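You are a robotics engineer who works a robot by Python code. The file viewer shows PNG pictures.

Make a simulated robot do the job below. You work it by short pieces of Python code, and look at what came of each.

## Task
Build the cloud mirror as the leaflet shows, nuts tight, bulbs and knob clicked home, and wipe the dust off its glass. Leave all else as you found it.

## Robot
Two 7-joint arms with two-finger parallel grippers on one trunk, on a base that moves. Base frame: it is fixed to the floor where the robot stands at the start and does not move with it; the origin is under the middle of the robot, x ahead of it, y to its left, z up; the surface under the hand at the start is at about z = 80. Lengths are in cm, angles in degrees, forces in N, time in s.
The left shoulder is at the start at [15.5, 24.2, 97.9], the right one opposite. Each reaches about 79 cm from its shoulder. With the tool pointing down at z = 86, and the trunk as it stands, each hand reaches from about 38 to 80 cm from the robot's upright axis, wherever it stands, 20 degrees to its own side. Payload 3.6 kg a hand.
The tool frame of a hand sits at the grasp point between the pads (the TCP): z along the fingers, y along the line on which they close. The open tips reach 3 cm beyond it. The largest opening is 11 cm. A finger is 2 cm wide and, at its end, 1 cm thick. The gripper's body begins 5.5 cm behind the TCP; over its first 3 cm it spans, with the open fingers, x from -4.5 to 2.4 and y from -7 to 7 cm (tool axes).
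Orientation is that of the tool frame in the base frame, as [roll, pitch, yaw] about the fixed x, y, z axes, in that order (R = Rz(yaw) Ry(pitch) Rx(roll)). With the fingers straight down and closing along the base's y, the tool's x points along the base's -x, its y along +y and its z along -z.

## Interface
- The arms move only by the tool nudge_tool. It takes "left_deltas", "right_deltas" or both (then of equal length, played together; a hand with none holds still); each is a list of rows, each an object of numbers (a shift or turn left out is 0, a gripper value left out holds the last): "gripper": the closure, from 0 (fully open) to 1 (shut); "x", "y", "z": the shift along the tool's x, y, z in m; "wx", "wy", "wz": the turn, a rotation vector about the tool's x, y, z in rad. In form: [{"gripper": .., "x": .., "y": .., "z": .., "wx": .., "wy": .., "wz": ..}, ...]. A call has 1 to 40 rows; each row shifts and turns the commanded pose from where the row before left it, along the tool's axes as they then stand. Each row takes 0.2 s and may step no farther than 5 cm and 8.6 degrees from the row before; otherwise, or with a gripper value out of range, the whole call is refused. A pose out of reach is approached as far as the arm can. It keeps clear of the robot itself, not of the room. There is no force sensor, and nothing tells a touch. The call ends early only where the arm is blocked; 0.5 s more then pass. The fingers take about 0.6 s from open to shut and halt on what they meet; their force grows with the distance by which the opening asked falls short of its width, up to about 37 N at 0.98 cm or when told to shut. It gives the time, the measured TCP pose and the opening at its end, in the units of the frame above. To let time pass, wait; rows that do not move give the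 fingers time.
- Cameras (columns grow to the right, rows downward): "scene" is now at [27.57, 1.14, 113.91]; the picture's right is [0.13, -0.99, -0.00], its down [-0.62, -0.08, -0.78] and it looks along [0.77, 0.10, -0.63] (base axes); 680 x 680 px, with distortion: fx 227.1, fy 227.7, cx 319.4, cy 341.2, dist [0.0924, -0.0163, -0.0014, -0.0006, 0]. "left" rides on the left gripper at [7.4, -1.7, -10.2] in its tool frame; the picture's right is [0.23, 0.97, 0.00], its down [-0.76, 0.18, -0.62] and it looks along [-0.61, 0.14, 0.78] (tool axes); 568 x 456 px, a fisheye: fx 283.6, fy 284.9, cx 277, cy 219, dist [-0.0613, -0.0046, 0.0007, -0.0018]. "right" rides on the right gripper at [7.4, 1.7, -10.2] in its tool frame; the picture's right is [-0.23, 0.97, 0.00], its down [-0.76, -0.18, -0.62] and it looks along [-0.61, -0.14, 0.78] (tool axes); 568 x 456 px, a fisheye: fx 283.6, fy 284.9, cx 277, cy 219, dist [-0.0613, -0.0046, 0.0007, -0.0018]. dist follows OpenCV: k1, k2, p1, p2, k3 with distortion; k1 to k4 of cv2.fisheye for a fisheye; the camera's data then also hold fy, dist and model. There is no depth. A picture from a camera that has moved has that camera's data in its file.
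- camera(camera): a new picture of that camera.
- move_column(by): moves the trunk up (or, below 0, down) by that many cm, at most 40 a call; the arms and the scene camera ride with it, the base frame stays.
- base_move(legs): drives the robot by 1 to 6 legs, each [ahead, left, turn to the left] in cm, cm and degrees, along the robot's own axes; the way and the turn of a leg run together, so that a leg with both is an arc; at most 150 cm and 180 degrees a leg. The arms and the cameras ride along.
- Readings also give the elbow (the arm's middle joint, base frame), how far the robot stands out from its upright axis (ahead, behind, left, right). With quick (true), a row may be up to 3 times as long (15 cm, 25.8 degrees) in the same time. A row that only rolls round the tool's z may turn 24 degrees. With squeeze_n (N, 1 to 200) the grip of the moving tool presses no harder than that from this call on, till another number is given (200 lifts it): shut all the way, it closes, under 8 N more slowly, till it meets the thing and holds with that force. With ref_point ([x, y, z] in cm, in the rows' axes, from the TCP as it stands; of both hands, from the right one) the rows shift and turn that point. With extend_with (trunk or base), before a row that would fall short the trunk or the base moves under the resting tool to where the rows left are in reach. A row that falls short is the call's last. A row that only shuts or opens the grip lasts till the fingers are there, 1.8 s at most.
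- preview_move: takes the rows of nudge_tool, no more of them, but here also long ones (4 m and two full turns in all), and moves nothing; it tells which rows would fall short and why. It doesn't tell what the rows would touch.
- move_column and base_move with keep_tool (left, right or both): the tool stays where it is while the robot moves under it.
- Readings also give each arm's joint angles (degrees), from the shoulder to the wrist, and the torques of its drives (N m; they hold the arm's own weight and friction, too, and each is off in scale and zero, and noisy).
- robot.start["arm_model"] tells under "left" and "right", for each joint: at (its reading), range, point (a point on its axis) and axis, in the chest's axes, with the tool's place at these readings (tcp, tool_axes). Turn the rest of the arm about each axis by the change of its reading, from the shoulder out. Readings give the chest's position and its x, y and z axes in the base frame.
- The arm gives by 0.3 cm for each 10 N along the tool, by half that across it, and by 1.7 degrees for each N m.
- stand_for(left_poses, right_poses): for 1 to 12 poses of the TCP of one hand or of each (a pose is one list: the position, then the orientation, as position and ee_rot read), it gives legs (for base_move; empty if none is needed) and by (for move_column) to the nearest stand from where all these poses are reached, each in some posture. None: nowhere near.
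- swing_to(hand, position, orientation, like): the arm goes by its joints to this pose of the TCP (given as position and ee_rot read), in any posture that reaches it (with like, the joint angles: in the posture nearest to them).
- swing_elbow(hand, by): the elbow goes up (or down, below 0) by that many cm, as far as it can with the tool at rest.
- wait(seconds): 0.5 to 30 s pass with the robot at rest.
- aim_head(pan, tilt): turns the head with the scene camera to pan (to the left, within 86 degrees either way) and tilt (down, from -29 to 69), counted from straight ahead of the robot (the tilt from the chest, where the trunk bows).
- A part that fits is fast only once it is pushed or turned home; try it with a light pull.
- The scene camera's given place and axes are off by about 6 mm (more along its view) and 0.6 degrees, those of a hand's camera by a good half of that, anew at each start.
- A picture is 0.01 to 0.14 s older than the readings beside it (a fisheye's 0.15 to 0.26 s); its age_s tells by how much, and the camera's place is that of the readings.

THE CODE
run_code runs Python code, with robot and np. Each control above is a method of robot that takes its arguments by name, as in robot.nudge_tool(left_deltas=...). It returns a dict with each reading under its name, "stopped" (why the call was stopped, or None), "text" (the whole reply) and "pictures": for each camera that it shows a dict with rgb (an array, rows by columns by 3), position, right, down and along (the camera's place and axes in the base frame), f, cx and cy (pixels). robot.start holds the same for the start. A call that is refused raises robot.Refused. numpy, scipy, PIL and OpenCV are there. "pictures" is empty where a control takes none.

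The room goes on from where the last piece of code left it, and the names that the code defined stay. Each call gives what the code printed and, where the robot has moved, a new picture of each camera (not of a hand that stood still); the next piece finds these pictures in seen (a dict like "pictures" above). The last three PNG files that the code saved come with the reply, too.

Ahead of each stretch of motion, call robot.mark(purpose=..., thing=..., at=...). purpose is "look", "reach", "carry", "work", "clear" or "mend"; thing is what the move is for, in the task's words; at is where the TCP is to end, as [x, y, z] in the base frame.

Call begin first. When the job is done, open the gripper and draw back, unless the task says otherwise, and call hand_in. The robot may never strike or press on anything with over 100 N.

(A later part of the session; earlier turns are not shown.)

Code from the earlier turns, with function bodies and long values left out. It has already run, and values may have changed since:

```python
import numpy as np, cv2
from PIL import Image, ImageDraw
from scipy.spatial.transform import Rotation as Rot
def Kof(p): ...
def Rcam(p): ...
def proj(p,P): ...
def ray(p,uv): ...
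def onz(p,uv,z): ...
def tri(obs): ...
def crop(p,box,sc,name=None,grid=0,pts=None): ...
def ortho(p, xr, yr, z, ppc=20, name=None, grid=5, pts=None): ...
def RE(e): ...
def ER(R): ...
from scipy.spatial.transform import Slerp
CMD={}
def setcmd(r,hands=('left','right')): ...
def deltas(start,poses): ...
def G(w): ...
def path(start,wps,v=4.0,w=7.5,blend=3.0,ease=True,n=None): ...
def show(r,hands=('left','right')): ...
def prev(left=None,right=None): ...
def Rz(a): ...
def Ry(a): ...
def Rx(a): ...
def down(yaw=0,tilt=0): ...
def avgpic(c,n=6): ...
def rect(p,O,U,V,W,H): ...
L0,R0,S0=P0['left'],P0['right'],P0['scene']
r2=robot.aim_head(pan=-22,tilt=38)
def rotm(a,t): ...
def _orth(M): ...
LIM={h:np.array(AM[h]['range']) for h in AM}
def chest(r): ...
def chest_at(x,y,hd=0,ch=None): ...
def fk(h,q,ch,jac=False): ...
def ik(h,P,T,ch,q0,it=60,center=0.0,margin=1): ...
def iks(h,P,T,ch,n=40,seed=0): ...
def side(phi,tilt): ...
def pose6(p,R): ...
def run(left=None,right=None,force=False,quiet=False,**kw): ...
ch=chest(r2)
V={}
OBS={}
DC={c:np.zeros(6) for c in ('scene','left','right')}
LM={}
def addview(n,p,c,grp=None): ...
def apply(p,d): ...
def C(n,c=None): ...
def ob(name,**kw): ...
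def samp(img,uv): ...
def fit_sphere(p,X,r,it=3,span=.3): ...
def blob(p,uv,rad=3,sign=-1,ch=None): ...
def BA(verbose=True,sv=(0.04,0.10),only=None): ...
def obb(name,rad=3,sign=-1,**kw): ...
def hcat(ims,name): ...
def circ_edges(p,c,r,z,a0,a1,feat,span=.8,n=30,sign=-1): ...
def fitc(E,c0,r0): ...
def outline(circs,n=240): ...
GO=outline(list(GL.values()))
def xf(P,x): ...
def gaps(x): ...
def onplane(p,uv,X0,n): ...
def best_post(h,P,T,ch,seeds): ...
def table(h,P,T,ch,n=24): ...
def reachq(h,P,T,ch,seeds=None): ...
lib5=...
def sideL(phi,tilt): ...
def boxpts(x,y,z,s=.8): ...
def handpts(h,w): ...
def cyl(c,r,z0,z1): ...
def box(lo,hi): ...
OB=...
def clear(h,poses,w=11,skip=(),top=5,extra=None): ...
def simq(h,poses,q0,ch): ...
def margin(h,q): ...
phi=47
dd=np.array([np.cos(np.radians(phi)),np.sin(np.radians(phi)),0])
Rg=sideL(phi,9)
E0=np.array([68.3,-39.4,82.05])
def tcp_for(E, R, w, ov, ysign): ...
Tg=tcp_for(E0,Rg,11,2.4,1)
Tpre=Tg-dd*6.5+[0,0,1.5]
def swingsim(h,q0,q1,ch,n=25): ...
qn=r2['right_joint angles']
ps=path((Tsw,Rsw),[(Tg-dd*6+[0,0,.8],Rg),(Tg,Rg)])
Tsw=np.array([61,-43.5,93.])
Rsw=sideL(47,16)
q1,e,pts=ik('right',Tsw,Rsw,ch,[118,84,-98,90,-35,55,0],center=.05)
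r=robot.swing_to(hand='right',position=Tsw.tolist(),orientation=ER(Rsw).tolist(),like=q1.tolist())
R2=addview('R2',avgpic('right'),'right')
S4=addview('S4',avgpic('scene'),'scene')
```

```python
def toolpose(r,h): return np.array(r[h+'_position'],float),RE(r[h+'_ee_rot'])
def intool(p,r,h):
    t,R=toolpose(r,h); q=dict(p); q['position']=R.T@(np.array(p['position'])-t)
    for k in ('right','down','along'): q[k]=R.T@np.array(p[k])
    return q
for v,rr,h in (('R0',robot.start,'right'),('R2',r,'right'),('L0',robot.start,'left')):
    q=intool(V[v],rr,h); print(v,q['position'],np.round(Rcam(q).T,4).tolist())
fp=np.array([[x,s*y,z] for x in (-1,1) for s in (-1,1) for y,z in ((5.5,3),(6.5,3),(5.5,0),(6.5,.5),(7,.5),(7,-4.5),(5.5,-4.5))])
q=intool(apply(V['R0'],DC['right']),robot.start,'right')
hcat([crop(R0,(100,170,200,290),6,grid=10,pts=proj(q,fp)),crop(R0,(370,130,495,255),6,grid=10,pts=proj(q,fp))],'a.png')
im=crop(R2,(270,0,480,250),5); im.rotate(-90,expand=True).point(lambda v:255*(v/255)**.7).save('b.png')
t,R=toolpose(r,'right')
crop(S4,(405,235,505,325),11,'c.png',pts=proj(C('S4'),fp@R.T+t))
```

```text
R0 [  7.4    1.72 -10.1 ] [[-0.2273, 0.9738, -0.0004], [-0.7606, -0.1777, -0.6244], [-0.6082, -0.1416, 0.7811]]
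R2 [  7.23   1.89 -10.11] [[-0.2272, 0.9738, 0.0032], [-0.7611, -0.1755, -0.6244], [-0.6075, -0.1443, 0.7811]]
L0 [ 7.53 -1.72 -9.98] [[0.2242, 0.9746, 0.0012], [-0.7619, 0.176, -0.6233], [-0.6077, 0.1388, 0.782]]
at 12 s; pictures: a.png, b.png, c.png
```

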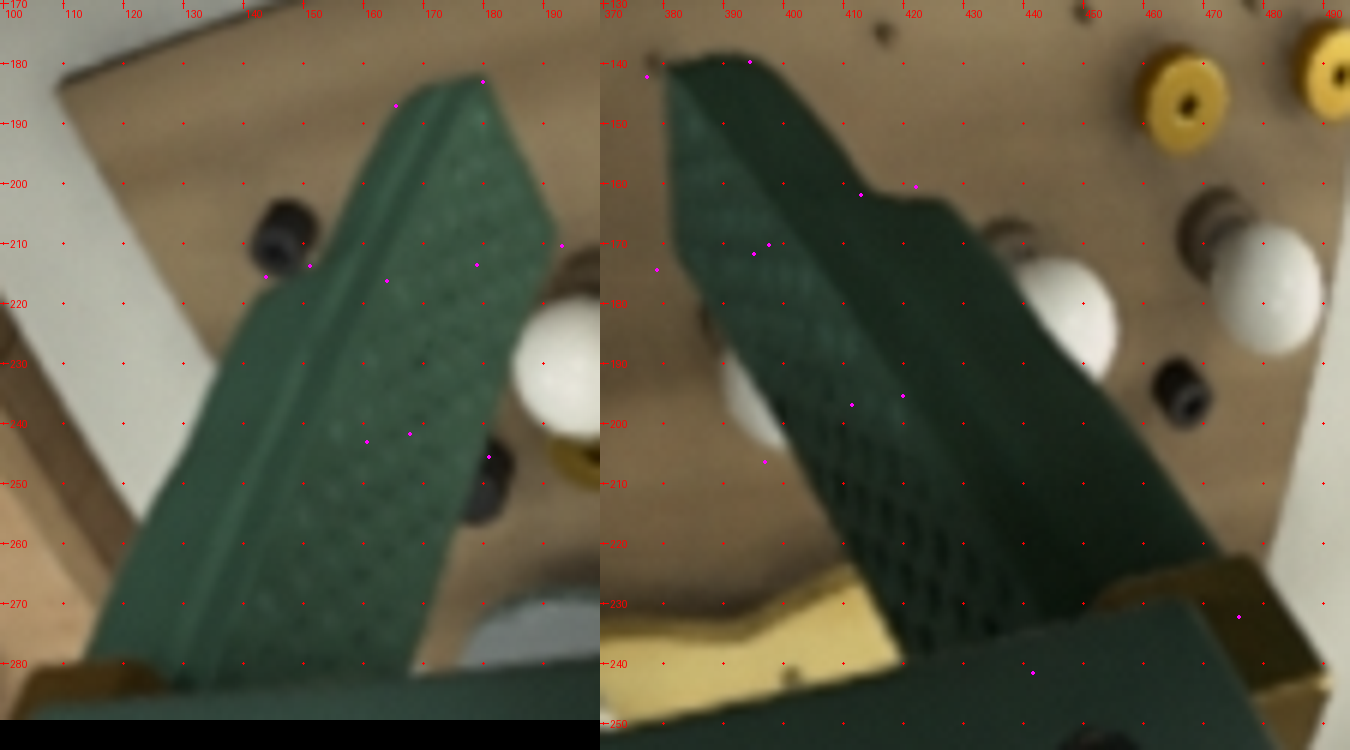

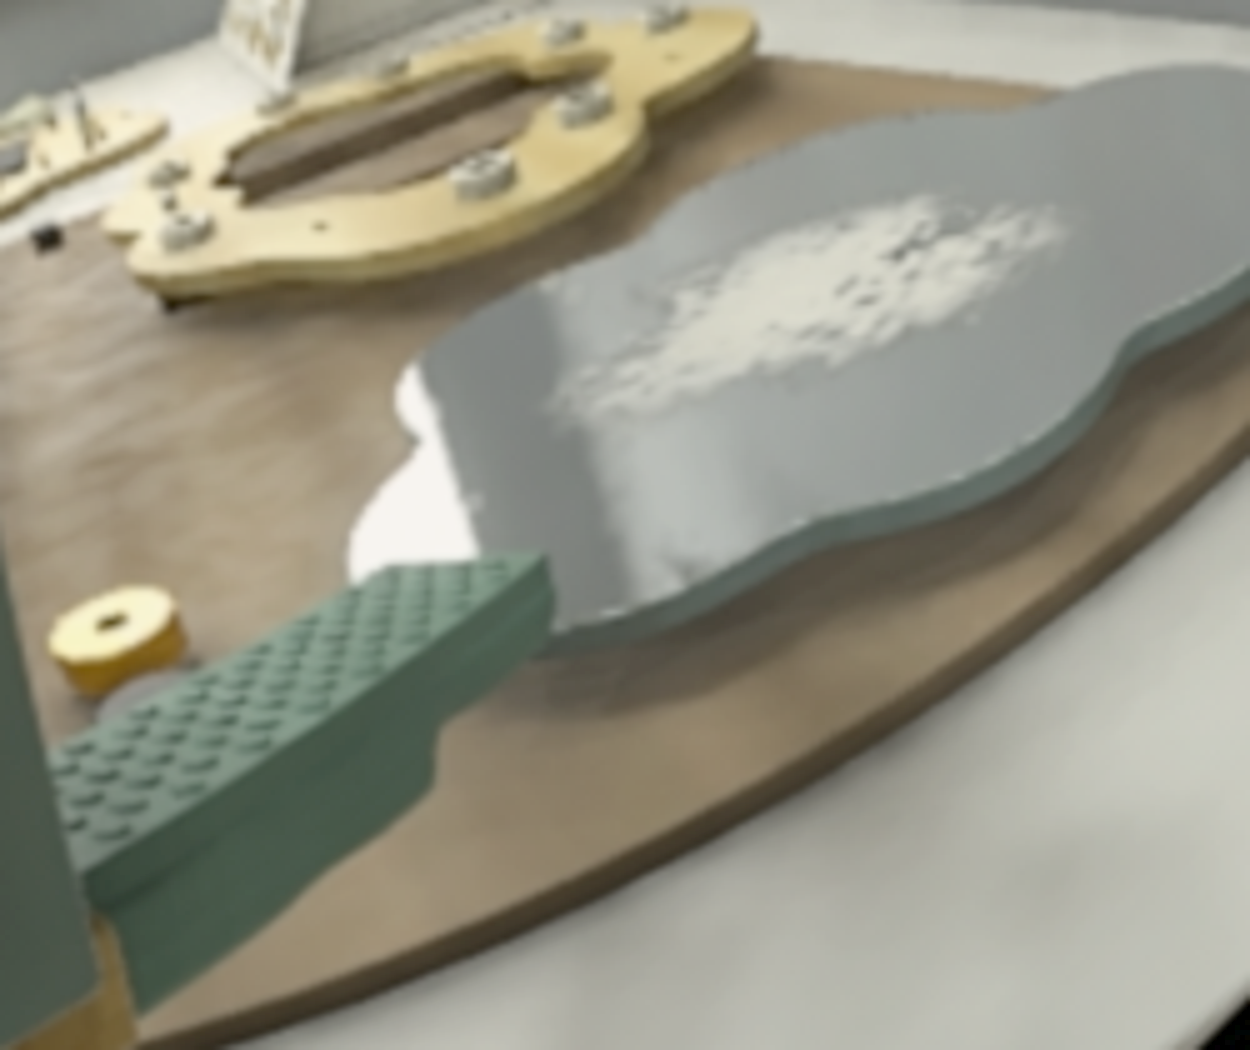

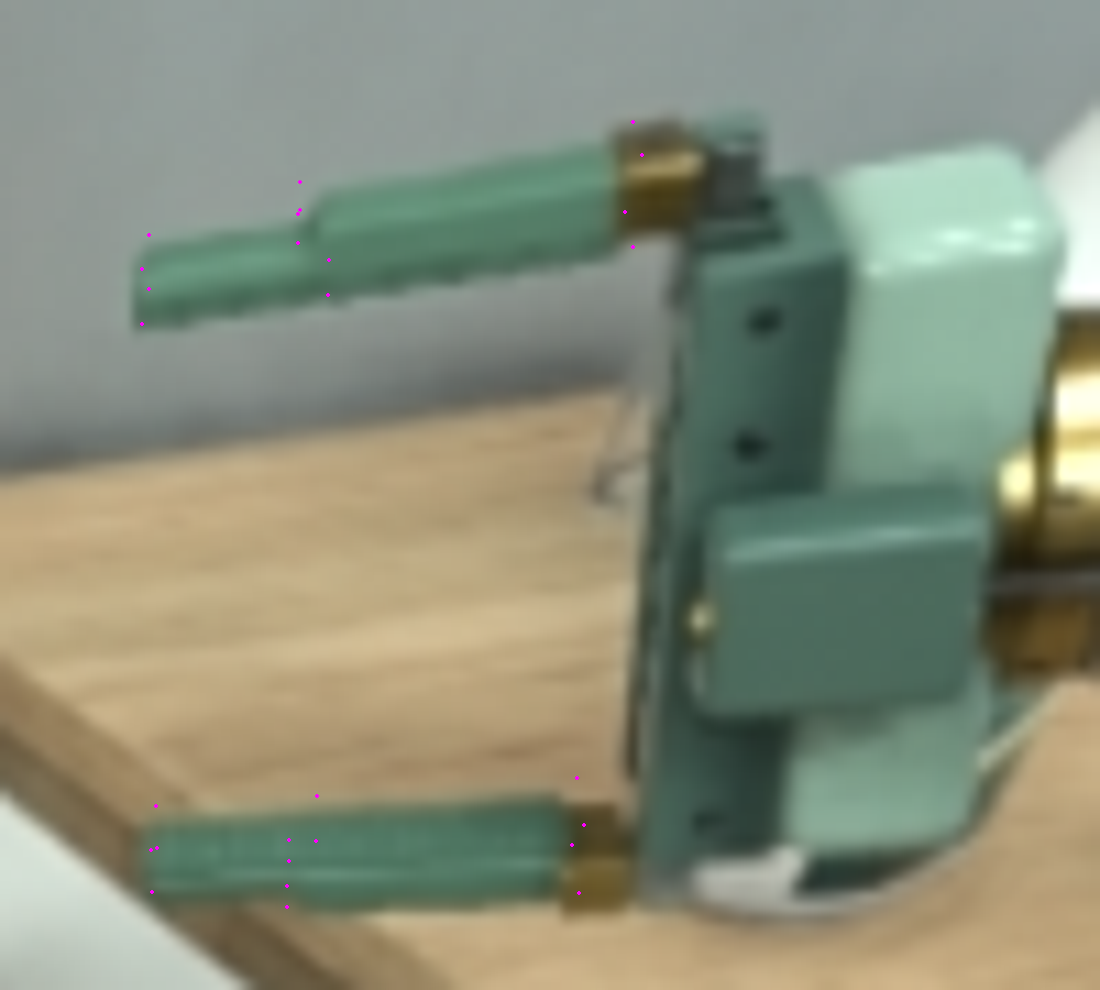

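```python
for i in range(8): ob('bulb%d'%i,S4=fit_sphere(V['S4'],LM['bulb%d'%i],1.55)[0])
def autoblob(v,names,rad=2.5,sign=-1,maxd=2.0):
    for k in names:
        u0=proj(C(v),LM[k])[0]; u=blob(V[v],u0,rad,sign); ok=np.linalg.norm(u-u0)<maxd
        print(k,u0,u-u0,ok)
        if ok: ob(k,**{v:u})
autoblob('S4',['holeNL','holeNR','holeFL','holeFR','nut0','nut1','nut2'])
autoblob('R2',['nut3','holeNR','holeFR'],maxd=4)
names=[k for k in LM if k[:4] in('sock','hole','nut3','gnot','tray','spc0','tabl')]
uv=proj(C('R2'),[LM[k] for k in names])
crop(R2,(265,85,345,240),7,'a.png',grid=10,pts=uv)
crop(R2,(280,0,420,190),6,'b.png',grid=10,pts=np.vstack([uv,proj(C('R2'),np.c_[GO,np.full(len(GO),82.5)])]))
```

```text
holeNL [163.01 374.67] [ 0.2  -0.13] True
holeNR [286.75 341.54] [-0.17  0.09] True
holeFL [188.02 324.42] [-0.51  0.04] True
holeFR [262.01 311.57] [-0.02  0.04] True
nut0 [104.35 486.02] [ 0.25 -0.28] True
nut1 [160.01 462.87] [-0.13 -0.01] True
nut2 [324.19 420.54] [-0.01  0.07] True
nut3 [393.01 228.92] [ 1.03 -1.62] True
holeNR [314.66 186.45] [ 0.2  -1.07] True
holeFR [281.56 116.45] [-0.54 -1.31] True
at 12 s; pictures: a.png, b.png
```

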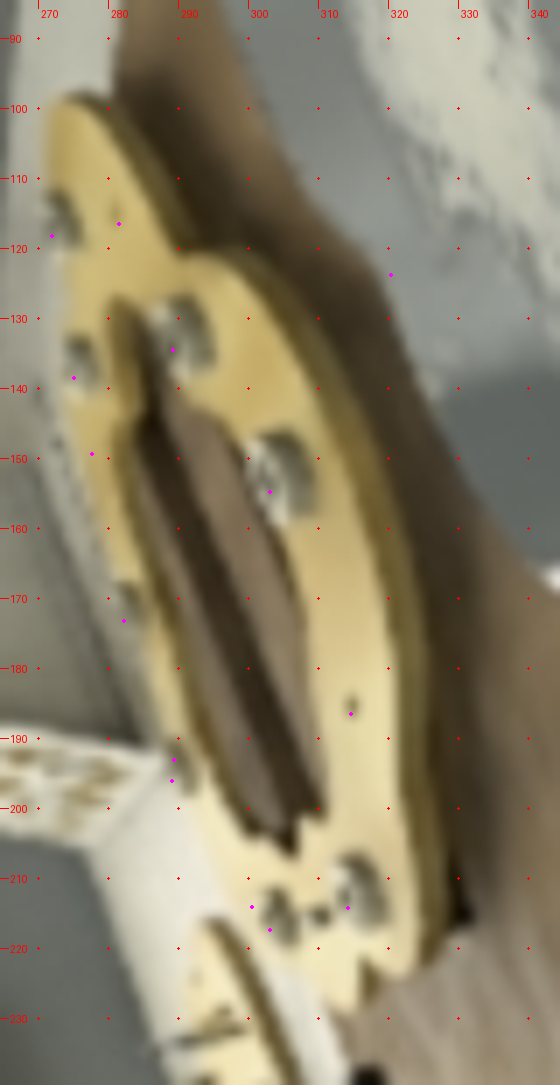

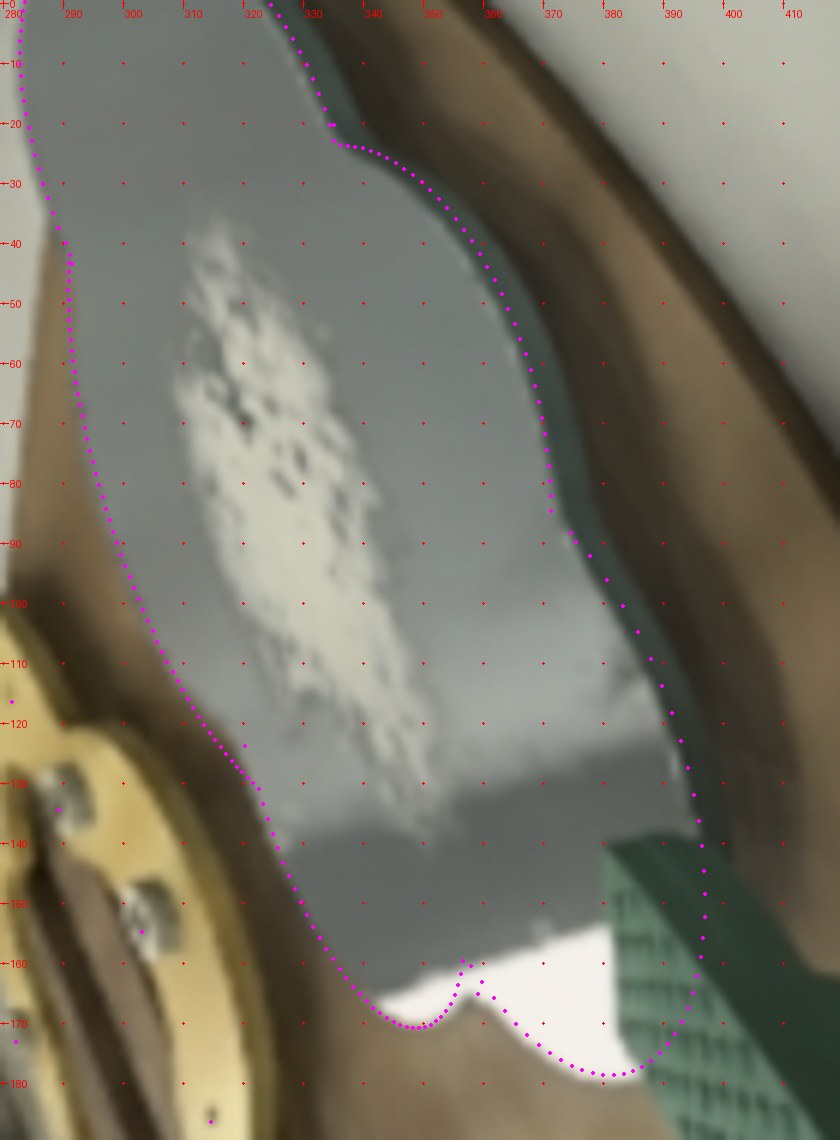

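```python
ob('sockR',R2=(302.6,153)); ob('sockRT',R2=(288.6,133)); ob('sockNR',R2=(314,212.6)); ob('sockNL',R2=(303,215.8))
for k in [k for k in OBS if k.startswith('gnotch')]: del OBS[k]
BA(only=['bulb0','bulb7','tray','table','holeNR','sbNR','stNR','padNR','nut3','spc3'])
Rg=sideL(phi,12)
zt=LM['trayFR'][2]
def tcp_low(E,ov,R,zlow,w=11):
    T=tcp_for(E,R,w,ov,1); T[2]+=zlow-(T+R@np.array([0,w/2+1,3]))[2]; return T
Tg=tcp_low([68.3,-39.4,82.1],2.5,Rg,zt+.06); Tp=Tg-dd*3.8+[0,0,.15]
ps=path(CMD['right'],[(Tp-dd*1.5+[0,0,1.2],Rg),(Tp,Rg)],v=2.5,blend=1.2)
print(Tg,Tp,len(ps),clear('right',ps,top=6))
r=run(right=ps)
R3=addview('R3',avgpic('right'),'right'); S5=addview('S5',avgpic('scene'),'scene')
im=crop(R3,(290,20,520,260),4.5); im.rotate(-90,expand=True).point(lambda v:255*(v/255)**.7).save('a.png')
crop(S5,(350,270,470,370),10,'b.png')
print(intool(R3,r,'right')['position'])
```

```text
scene [ 0.04  0.05 -0.65  0.38  0.14 -0.58] +- [0.07 0.09 0.08 0.09 0.09 0.07]
left [-0.02  0.14  0.06 -0.26  0.09  0.16] +- [0.1  0.1  0.08 0.12 0.1  0.09]
right [-0.22 -0.11  0.01 -0.4   0.23  0.21] +- [0.06 0.08 0.09 0.1  0.09 0.09]
L0 20 rms 0.33 [ 0.    0.02 -0.03 -0.01 -0.03 -0.01] [('sockNR', (np.float64(0.4), np.float64(1.3)))]
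L1 1 rms 0.09 [ 0.01  0.    0.01 -0.03  0.03  0.01] []
L2 23 rms 0.14 [-0.01 -0.02  0.02  0.01  0.01  0.02] []
R0 10 rms 0.18 [-0.    0.02 -0.   -0.1  -0.1   0.  ] []
R1 23 rms 0.13 [-0.01 -0.03 -0.    0.07  0.09 -0.03] []
R2 7 rms 0.17 [ 0.    0.    0.01 -0.04  0.05  0.06] []
S0 16 rms 0.29 [ 0.   -0.01 -0.02  0.01 -0.01  0.02] [('trayNL', (np.float64(-1.5), np.float64(-0.3)))]
S1 32 rms 0.31 [-0.   -0.01 -0.   -0.    0.02 -0.  ] [('trayNL', (np.float64(-1.7), np.float64(-0.8)))]
S2 5 rms 0.05 [ 0.   -0.    0.01  0.01 -0.01 -0.01] []
S3 32 rms 0.24 [-0.    0.02  0.02  0.01  0.   -0.03] [('tableFR', (np.float64(1.2), np.float64(-0.3)))]
S4 15 rms 0.09 [ 0.   -0.   -0.01 -0.01  0.   -0.01] []
bulb0 [52.84 12.58 83.66] +- [0.07 0.08 0.09] 8
bulb7 [ 52.94 -36.36  83.68] +- [0.07 0.08 0.09] 4
holeNR [ 66.5  -11.62  82.98] +- [0.07 0.08 0.09] 7
nut3 [ 57.09 -31.29  81.99] +- [0.06 0.07 0.09] 4
spc3 [ 49.08 -36.82  81.96] +- [0.07 0.08 0.09] 3
trayNL [43.33 17.93 80.62] +- [0.07 0.1  0.13] 4
trayNR [ 43.51 -41.82  80.62] +- [0.09 0.14 0.13] 2
trayFR [ 87.51 -41.79  80.62] +- [0.26 0.13 0.13] 2
tableFR [ 92.13 -51.52  80.34] +- [0.3  0.18 0.12] 2
tableLeaf [74.28 33.26 80.36] +- [0.13 0.12 0.11] 4
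padNR [48.18 37.02 81.87] +- [0.09 0.11 0.1 ] 3
sbNR [46.32 32.92 81.48] +- [0.09 0.12 0.11] 2
stNR [46.42 33.02 84.52] +- [0.08 0.1  0.1 ] 3
[ 68.75 -38.92  87.67] [ 66.15 -41.7   87.82] 5 [(('tip', 'glass'), (-0.2, 3)), (('finger', 'tray'), (0.15, 4)), (('tip', 'tray'), (0.18, 4)), (('finger', 'glass'), (0.48, 4)), (('finger', 'table'), (0.5, 4)), (('tip', 'table'), (0.53, 4))]
t 13.2 stopped None
right [66.26, -41.6, 87.84] [-102.2, -0.1, -43.2] w 11.01 q [117.9, 77.6, -107.3, 81.6, -15.3, 49.3, -17.1] cmd-meas [-0.11 -0.1  -0.02] [ 0.2 -0.1  0.2]
[  7.4    1.89 -10.19]
at 13 s; pictures: scene, right, a.png, b.png
```

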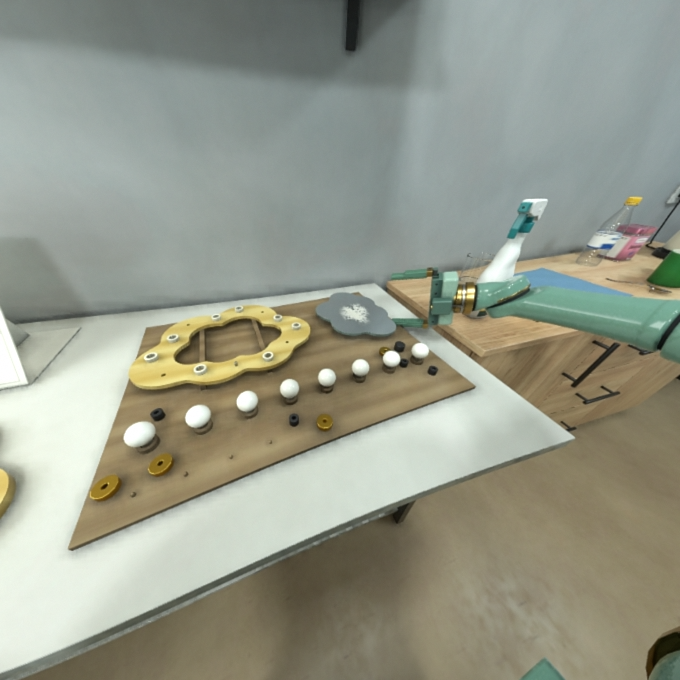

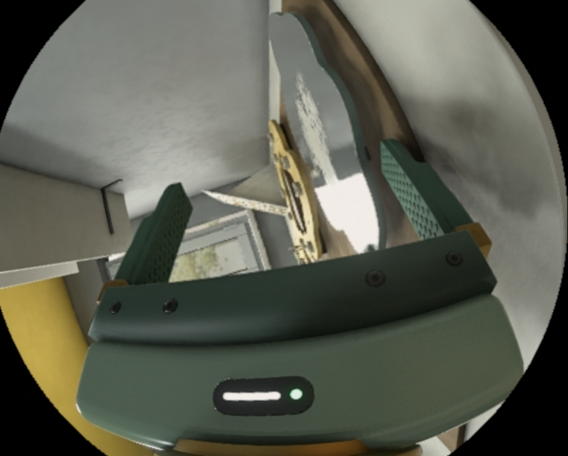

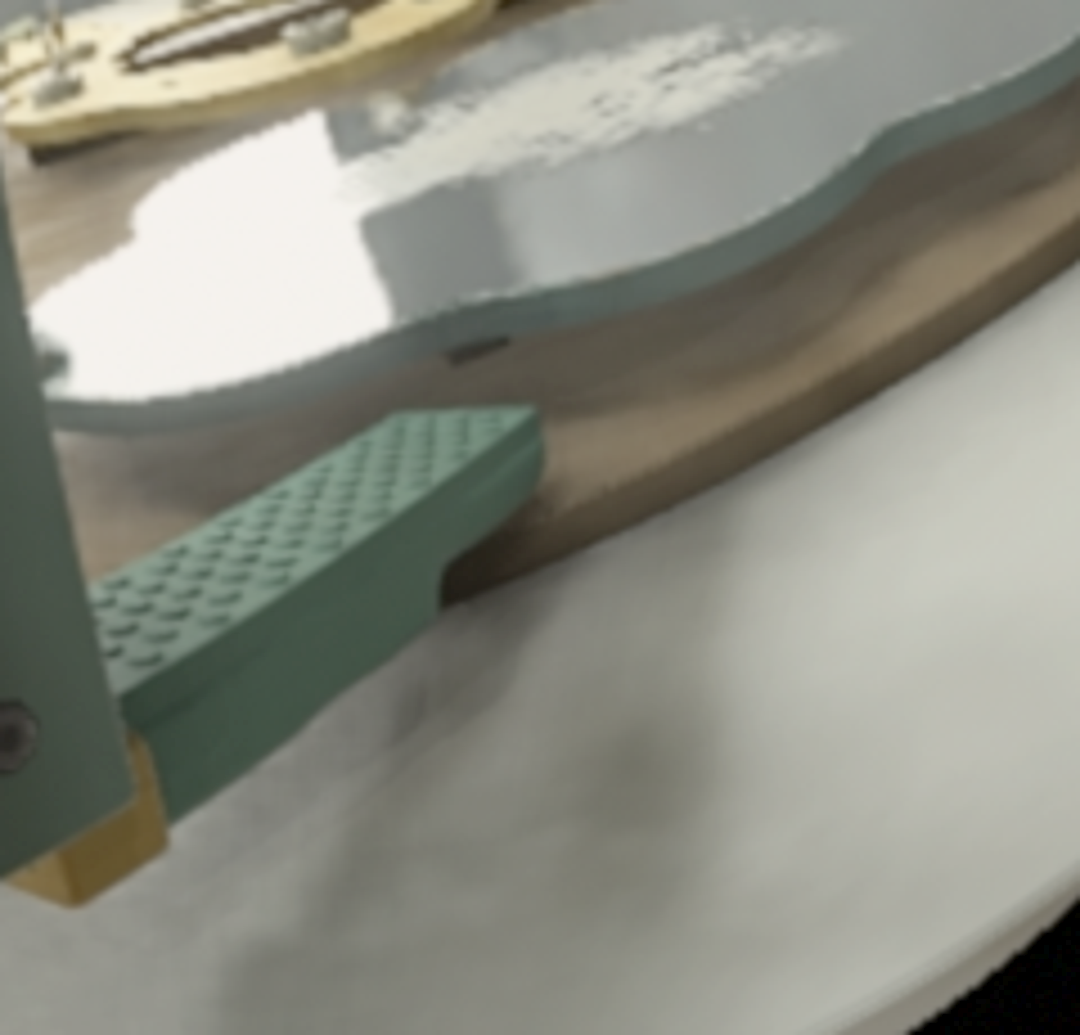

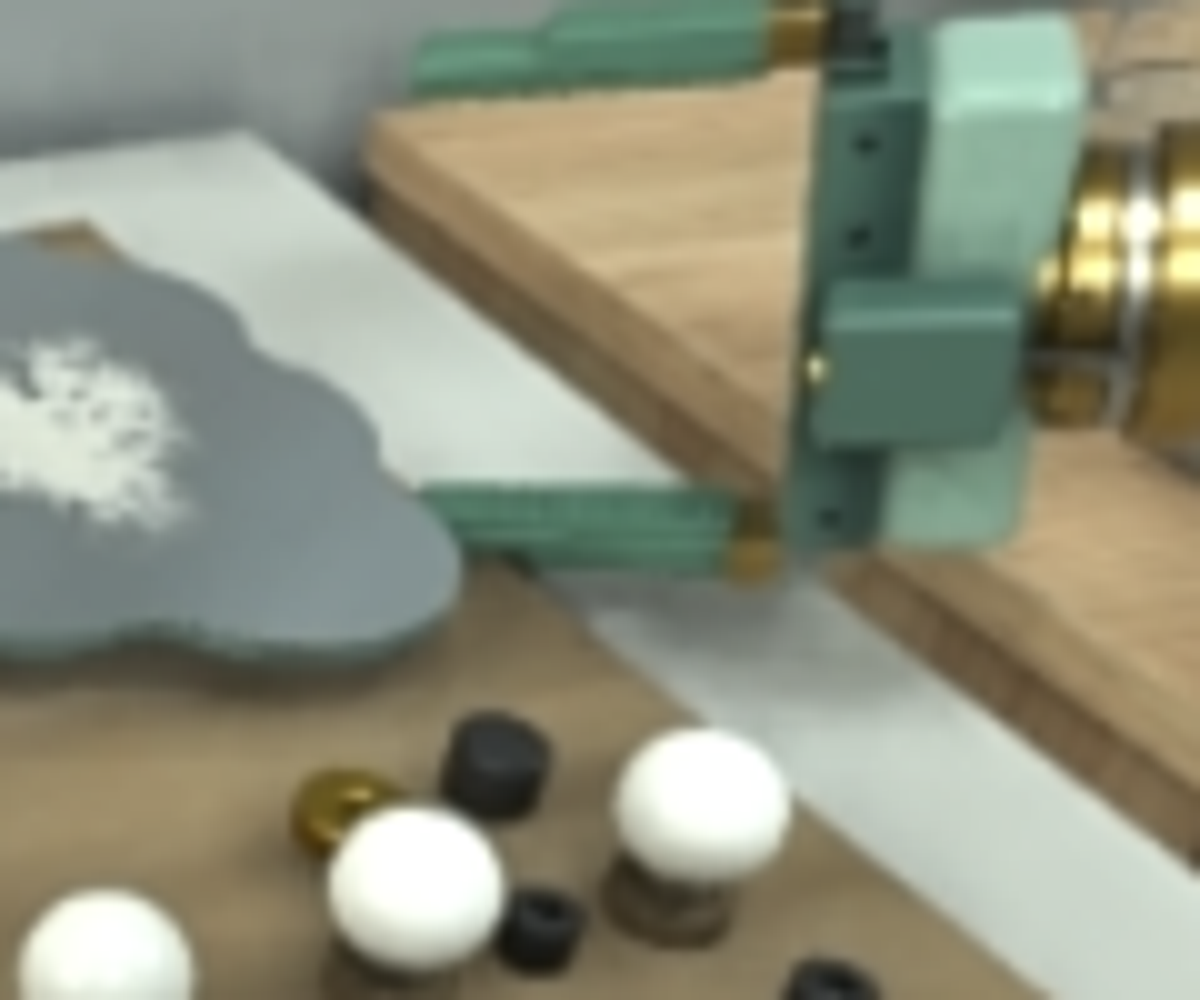

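```python
p=C('R3')
print('rail',onz(p,[(370.6,159.1),(366.2,146.2),(367.8,160.8)],zt))
print('tray edge',onz(p,[(290+500/4.5-.5,260-600/4.5-.5),(290+380/4.5-.5,260-800/4.5-.5)],zt))
crop(R3,(335,120,400,200),12,'a.png',grid=10)
im=np.array(Image.open('a.png')).astype(float); Image.fromarray(np.clip(255*(im/255)**.6,0,255).astype(np.uint8)).save('a.png')
crop(R3,(260,0,440,270),4,'b.png',pts=np.vstack([proj(p,np.c_[GO,np.full(len(GO),z)]) for z in (82.47,82.07)]))
tip=np.array([[x,5.5,3] for x in (-1,1)])@Rg.T
print('tip now',tip+Tp,'tip at grasp',tip+Tg)
```

```text
rail [[ 68.25 -36.95  80.62]
 [ 69.15 -37.08  80.62]
 [ 68.3  -36.38  80.62]]
tray edge [[ 68.38 -42.25  80.62]
 [ 71.39 -41.84  80.62]]
tip now [[ 66.64 -39.71  81.81]
 [ 68.11 -41.07  81.81]] tip at grasp [[ 69.24 -36.93  81.66]
 [ 70.7  -38.29  81.66]]
at 13 s; pictures: a.png, b.png
```

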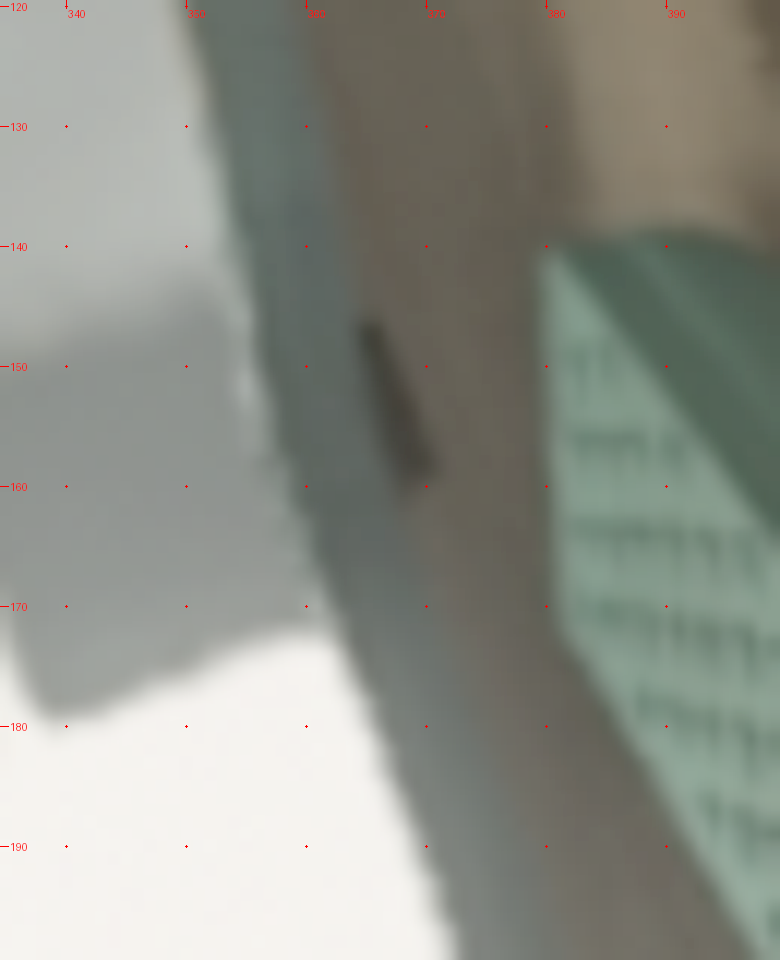

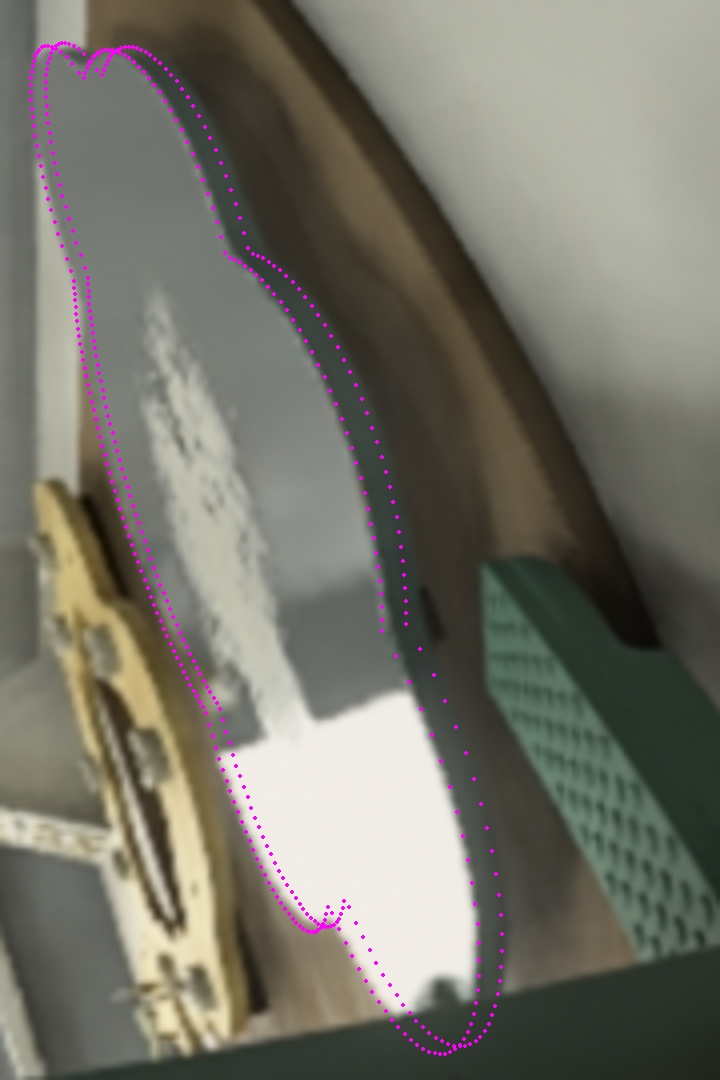

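```python
rt=np.array([dd[1],-dd[0],0])
Tg2=Tg+rt*.6
ps=path(CMD['right'],[(Tp+rt*.6+dd*.8+[0,0,-.12],Rg),(Tg2,Rg)],v=1.0,blend=.4)
print(len(ps),clear('right',ps,top=6,skip=('glass',)))
r=run(right=ps)
R4=addview('R4',avgpic('right'),'right'); S6=addview('S6',avgpic('scene',3),'scene')
p=C('R4')
crop(R4,(260,0,480,270),4,'a.png',pts=np.vstack([proj(p,np.c_[GO,np.full(len(GO),z)]) for z in (82.47,82.07)]))
crop(S6,(305,270,455,370),8,'b.png',pts=proj(C('S6'),np.c_[GO,np.full(len(GO),82.47)]))
print(intool(R4,r,'right')['position'],r['right_joint torques'])
```

```text
6 [(('finger', 'tray'), (0.0, 5)), (('tip', 'tray'), (0.03, 5)), (('finger', 'table'), (0.35, 5)), (('tip', 'table'), (0.38, 5)), (('body', 'tray'), (1.31, 5)), (('body', 'table'), (1.66, 5))]
t 14.7 stopped None
right [69.11, -39.53, 87.89] [-102.5, 0.1, -43.1] w 10.96 q [116.6, 71.9, -106.3, 78.3, -13.8, 46.6, -15.8] cmd-meas [ 0.08  0.2  -0.22] [ 0.3 -0.4  0.1]
[  7.34   1.81 -10.07] [10.49, -1.75, 7.02, 1.29, 0.45, 0.1, -0.02]
at 15 s; pictures: scene, right, a.png, b.png
```

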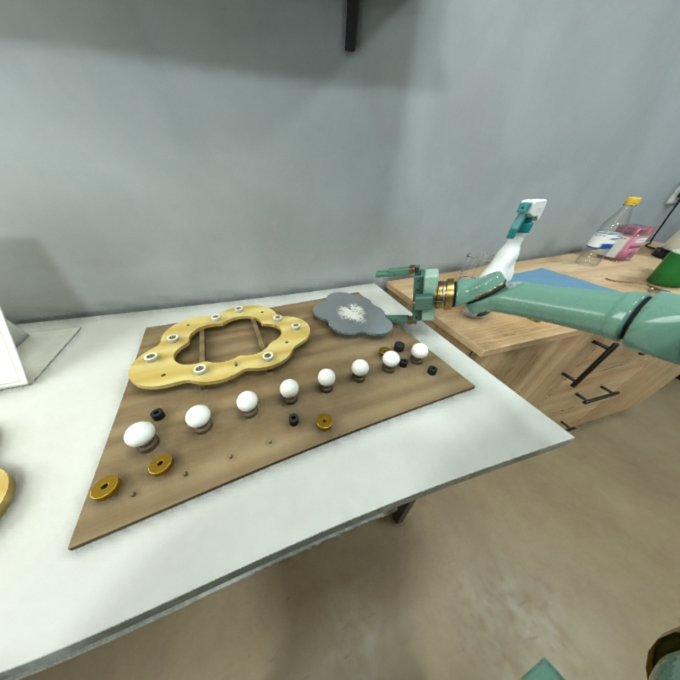

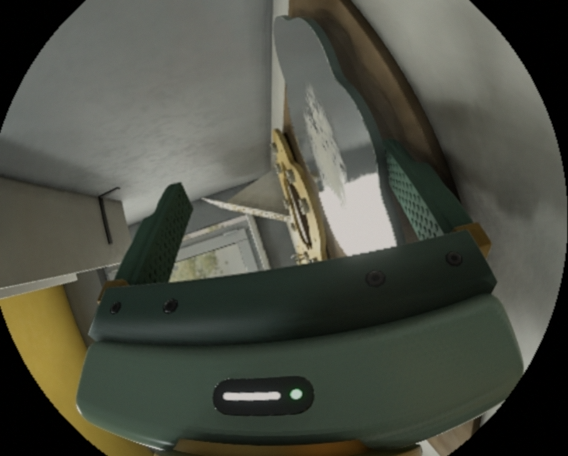

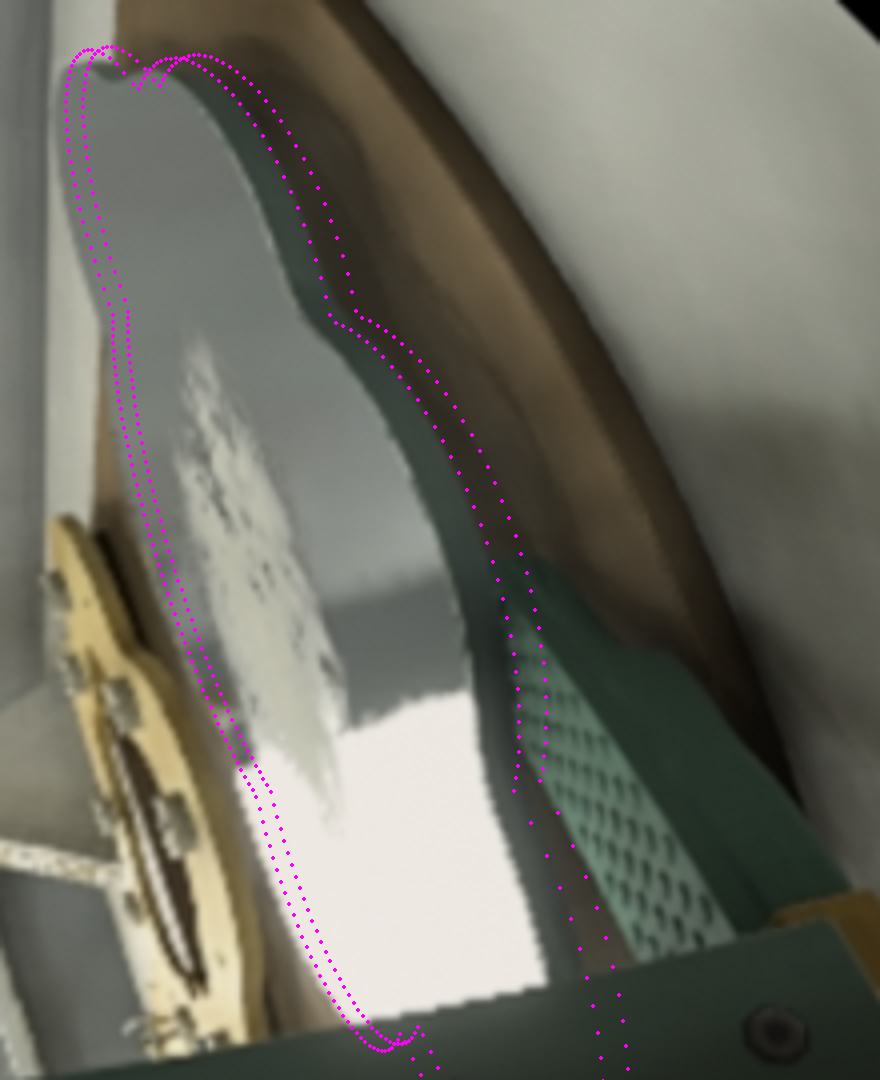

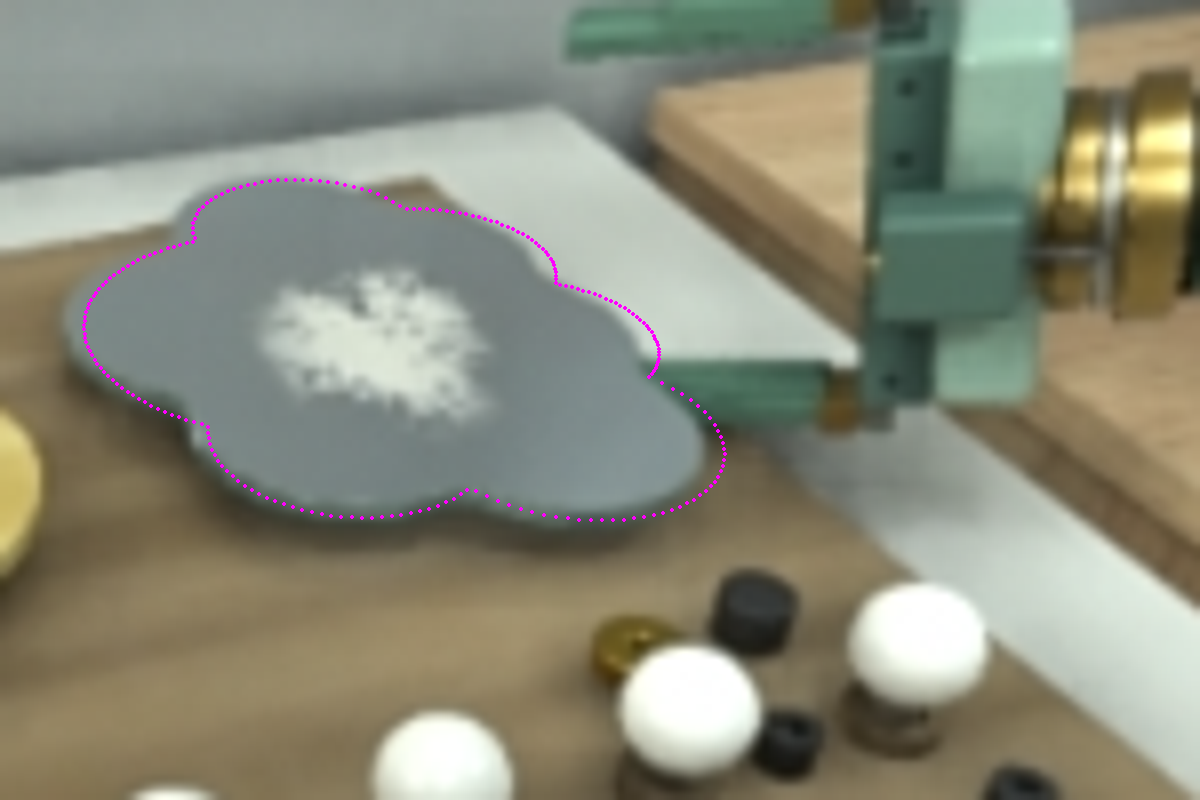

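```python
Rf=sideL(phi,4)
pad=CMD['right'][0]+CMD['right'][1]@np.array([0,5.5,2])
T1=pad-Rf@np.array([0,5.5,2]); T1[2]=88.05
T2=T1+dd*2.4
ps=path(CMD['right'],[(T1,Rf)],n=3)+[(T1+dd*1.2,Rf),(T2,Rf)]
c=clear('right',ps,top=6,skip=('glass',)); print(T1,T2,c)
assert c[0][1][0]>0
robot.mark(purpose='reach',thing='glass',at=T2.tolist())
r=run(right=ps)
R5=addview('R5',avgpic('right'),'right'); S7=addview('S7',avgpic('scene',3),'scene')
p=C('R5')
crop(R5,(260,0,480,270),4,'a.png',grid=10)
crop(S7,(290,270,455,370),8,'b.png',pts=proj(C('S7'),np.c_[GO,np.full(len(GO),82.47)]))
print(intool(R5,r,'right')['position'],r['right_joint torques'])
```

```text
[ 68.64 -39.91  88.05] [ 70.28 -38.16  88.05] [(('finger', 'tray'), (0.09, 0)), (('tip', 'tray'), (0.21, 0)), (('finger', 'table'), (0.44, 0)), (('tip', 'table'), (0.56, 0)), (('body', 'tray'), (0.8, 2)), (('body', 'table'), (1.15, 2))]
t 16.1 stopped None
right [70.28, -38.02, 88.07] [-94.2, -0.1, -43.0] w 10.99 q [108.0, 69.5, -99.2, 76.4, -1.3, 47.3, -28.2] cmd-meas [-0.   -0.14 -0.02] [ 0.2 -0.1  0. ]
[  7.63   1.7  -10.19] [12.44, 2.24, 8.66, 0.27, 0.83, 0.22, -0.05]
at 16 s; pictures: scene, right, a.png, b.png
```

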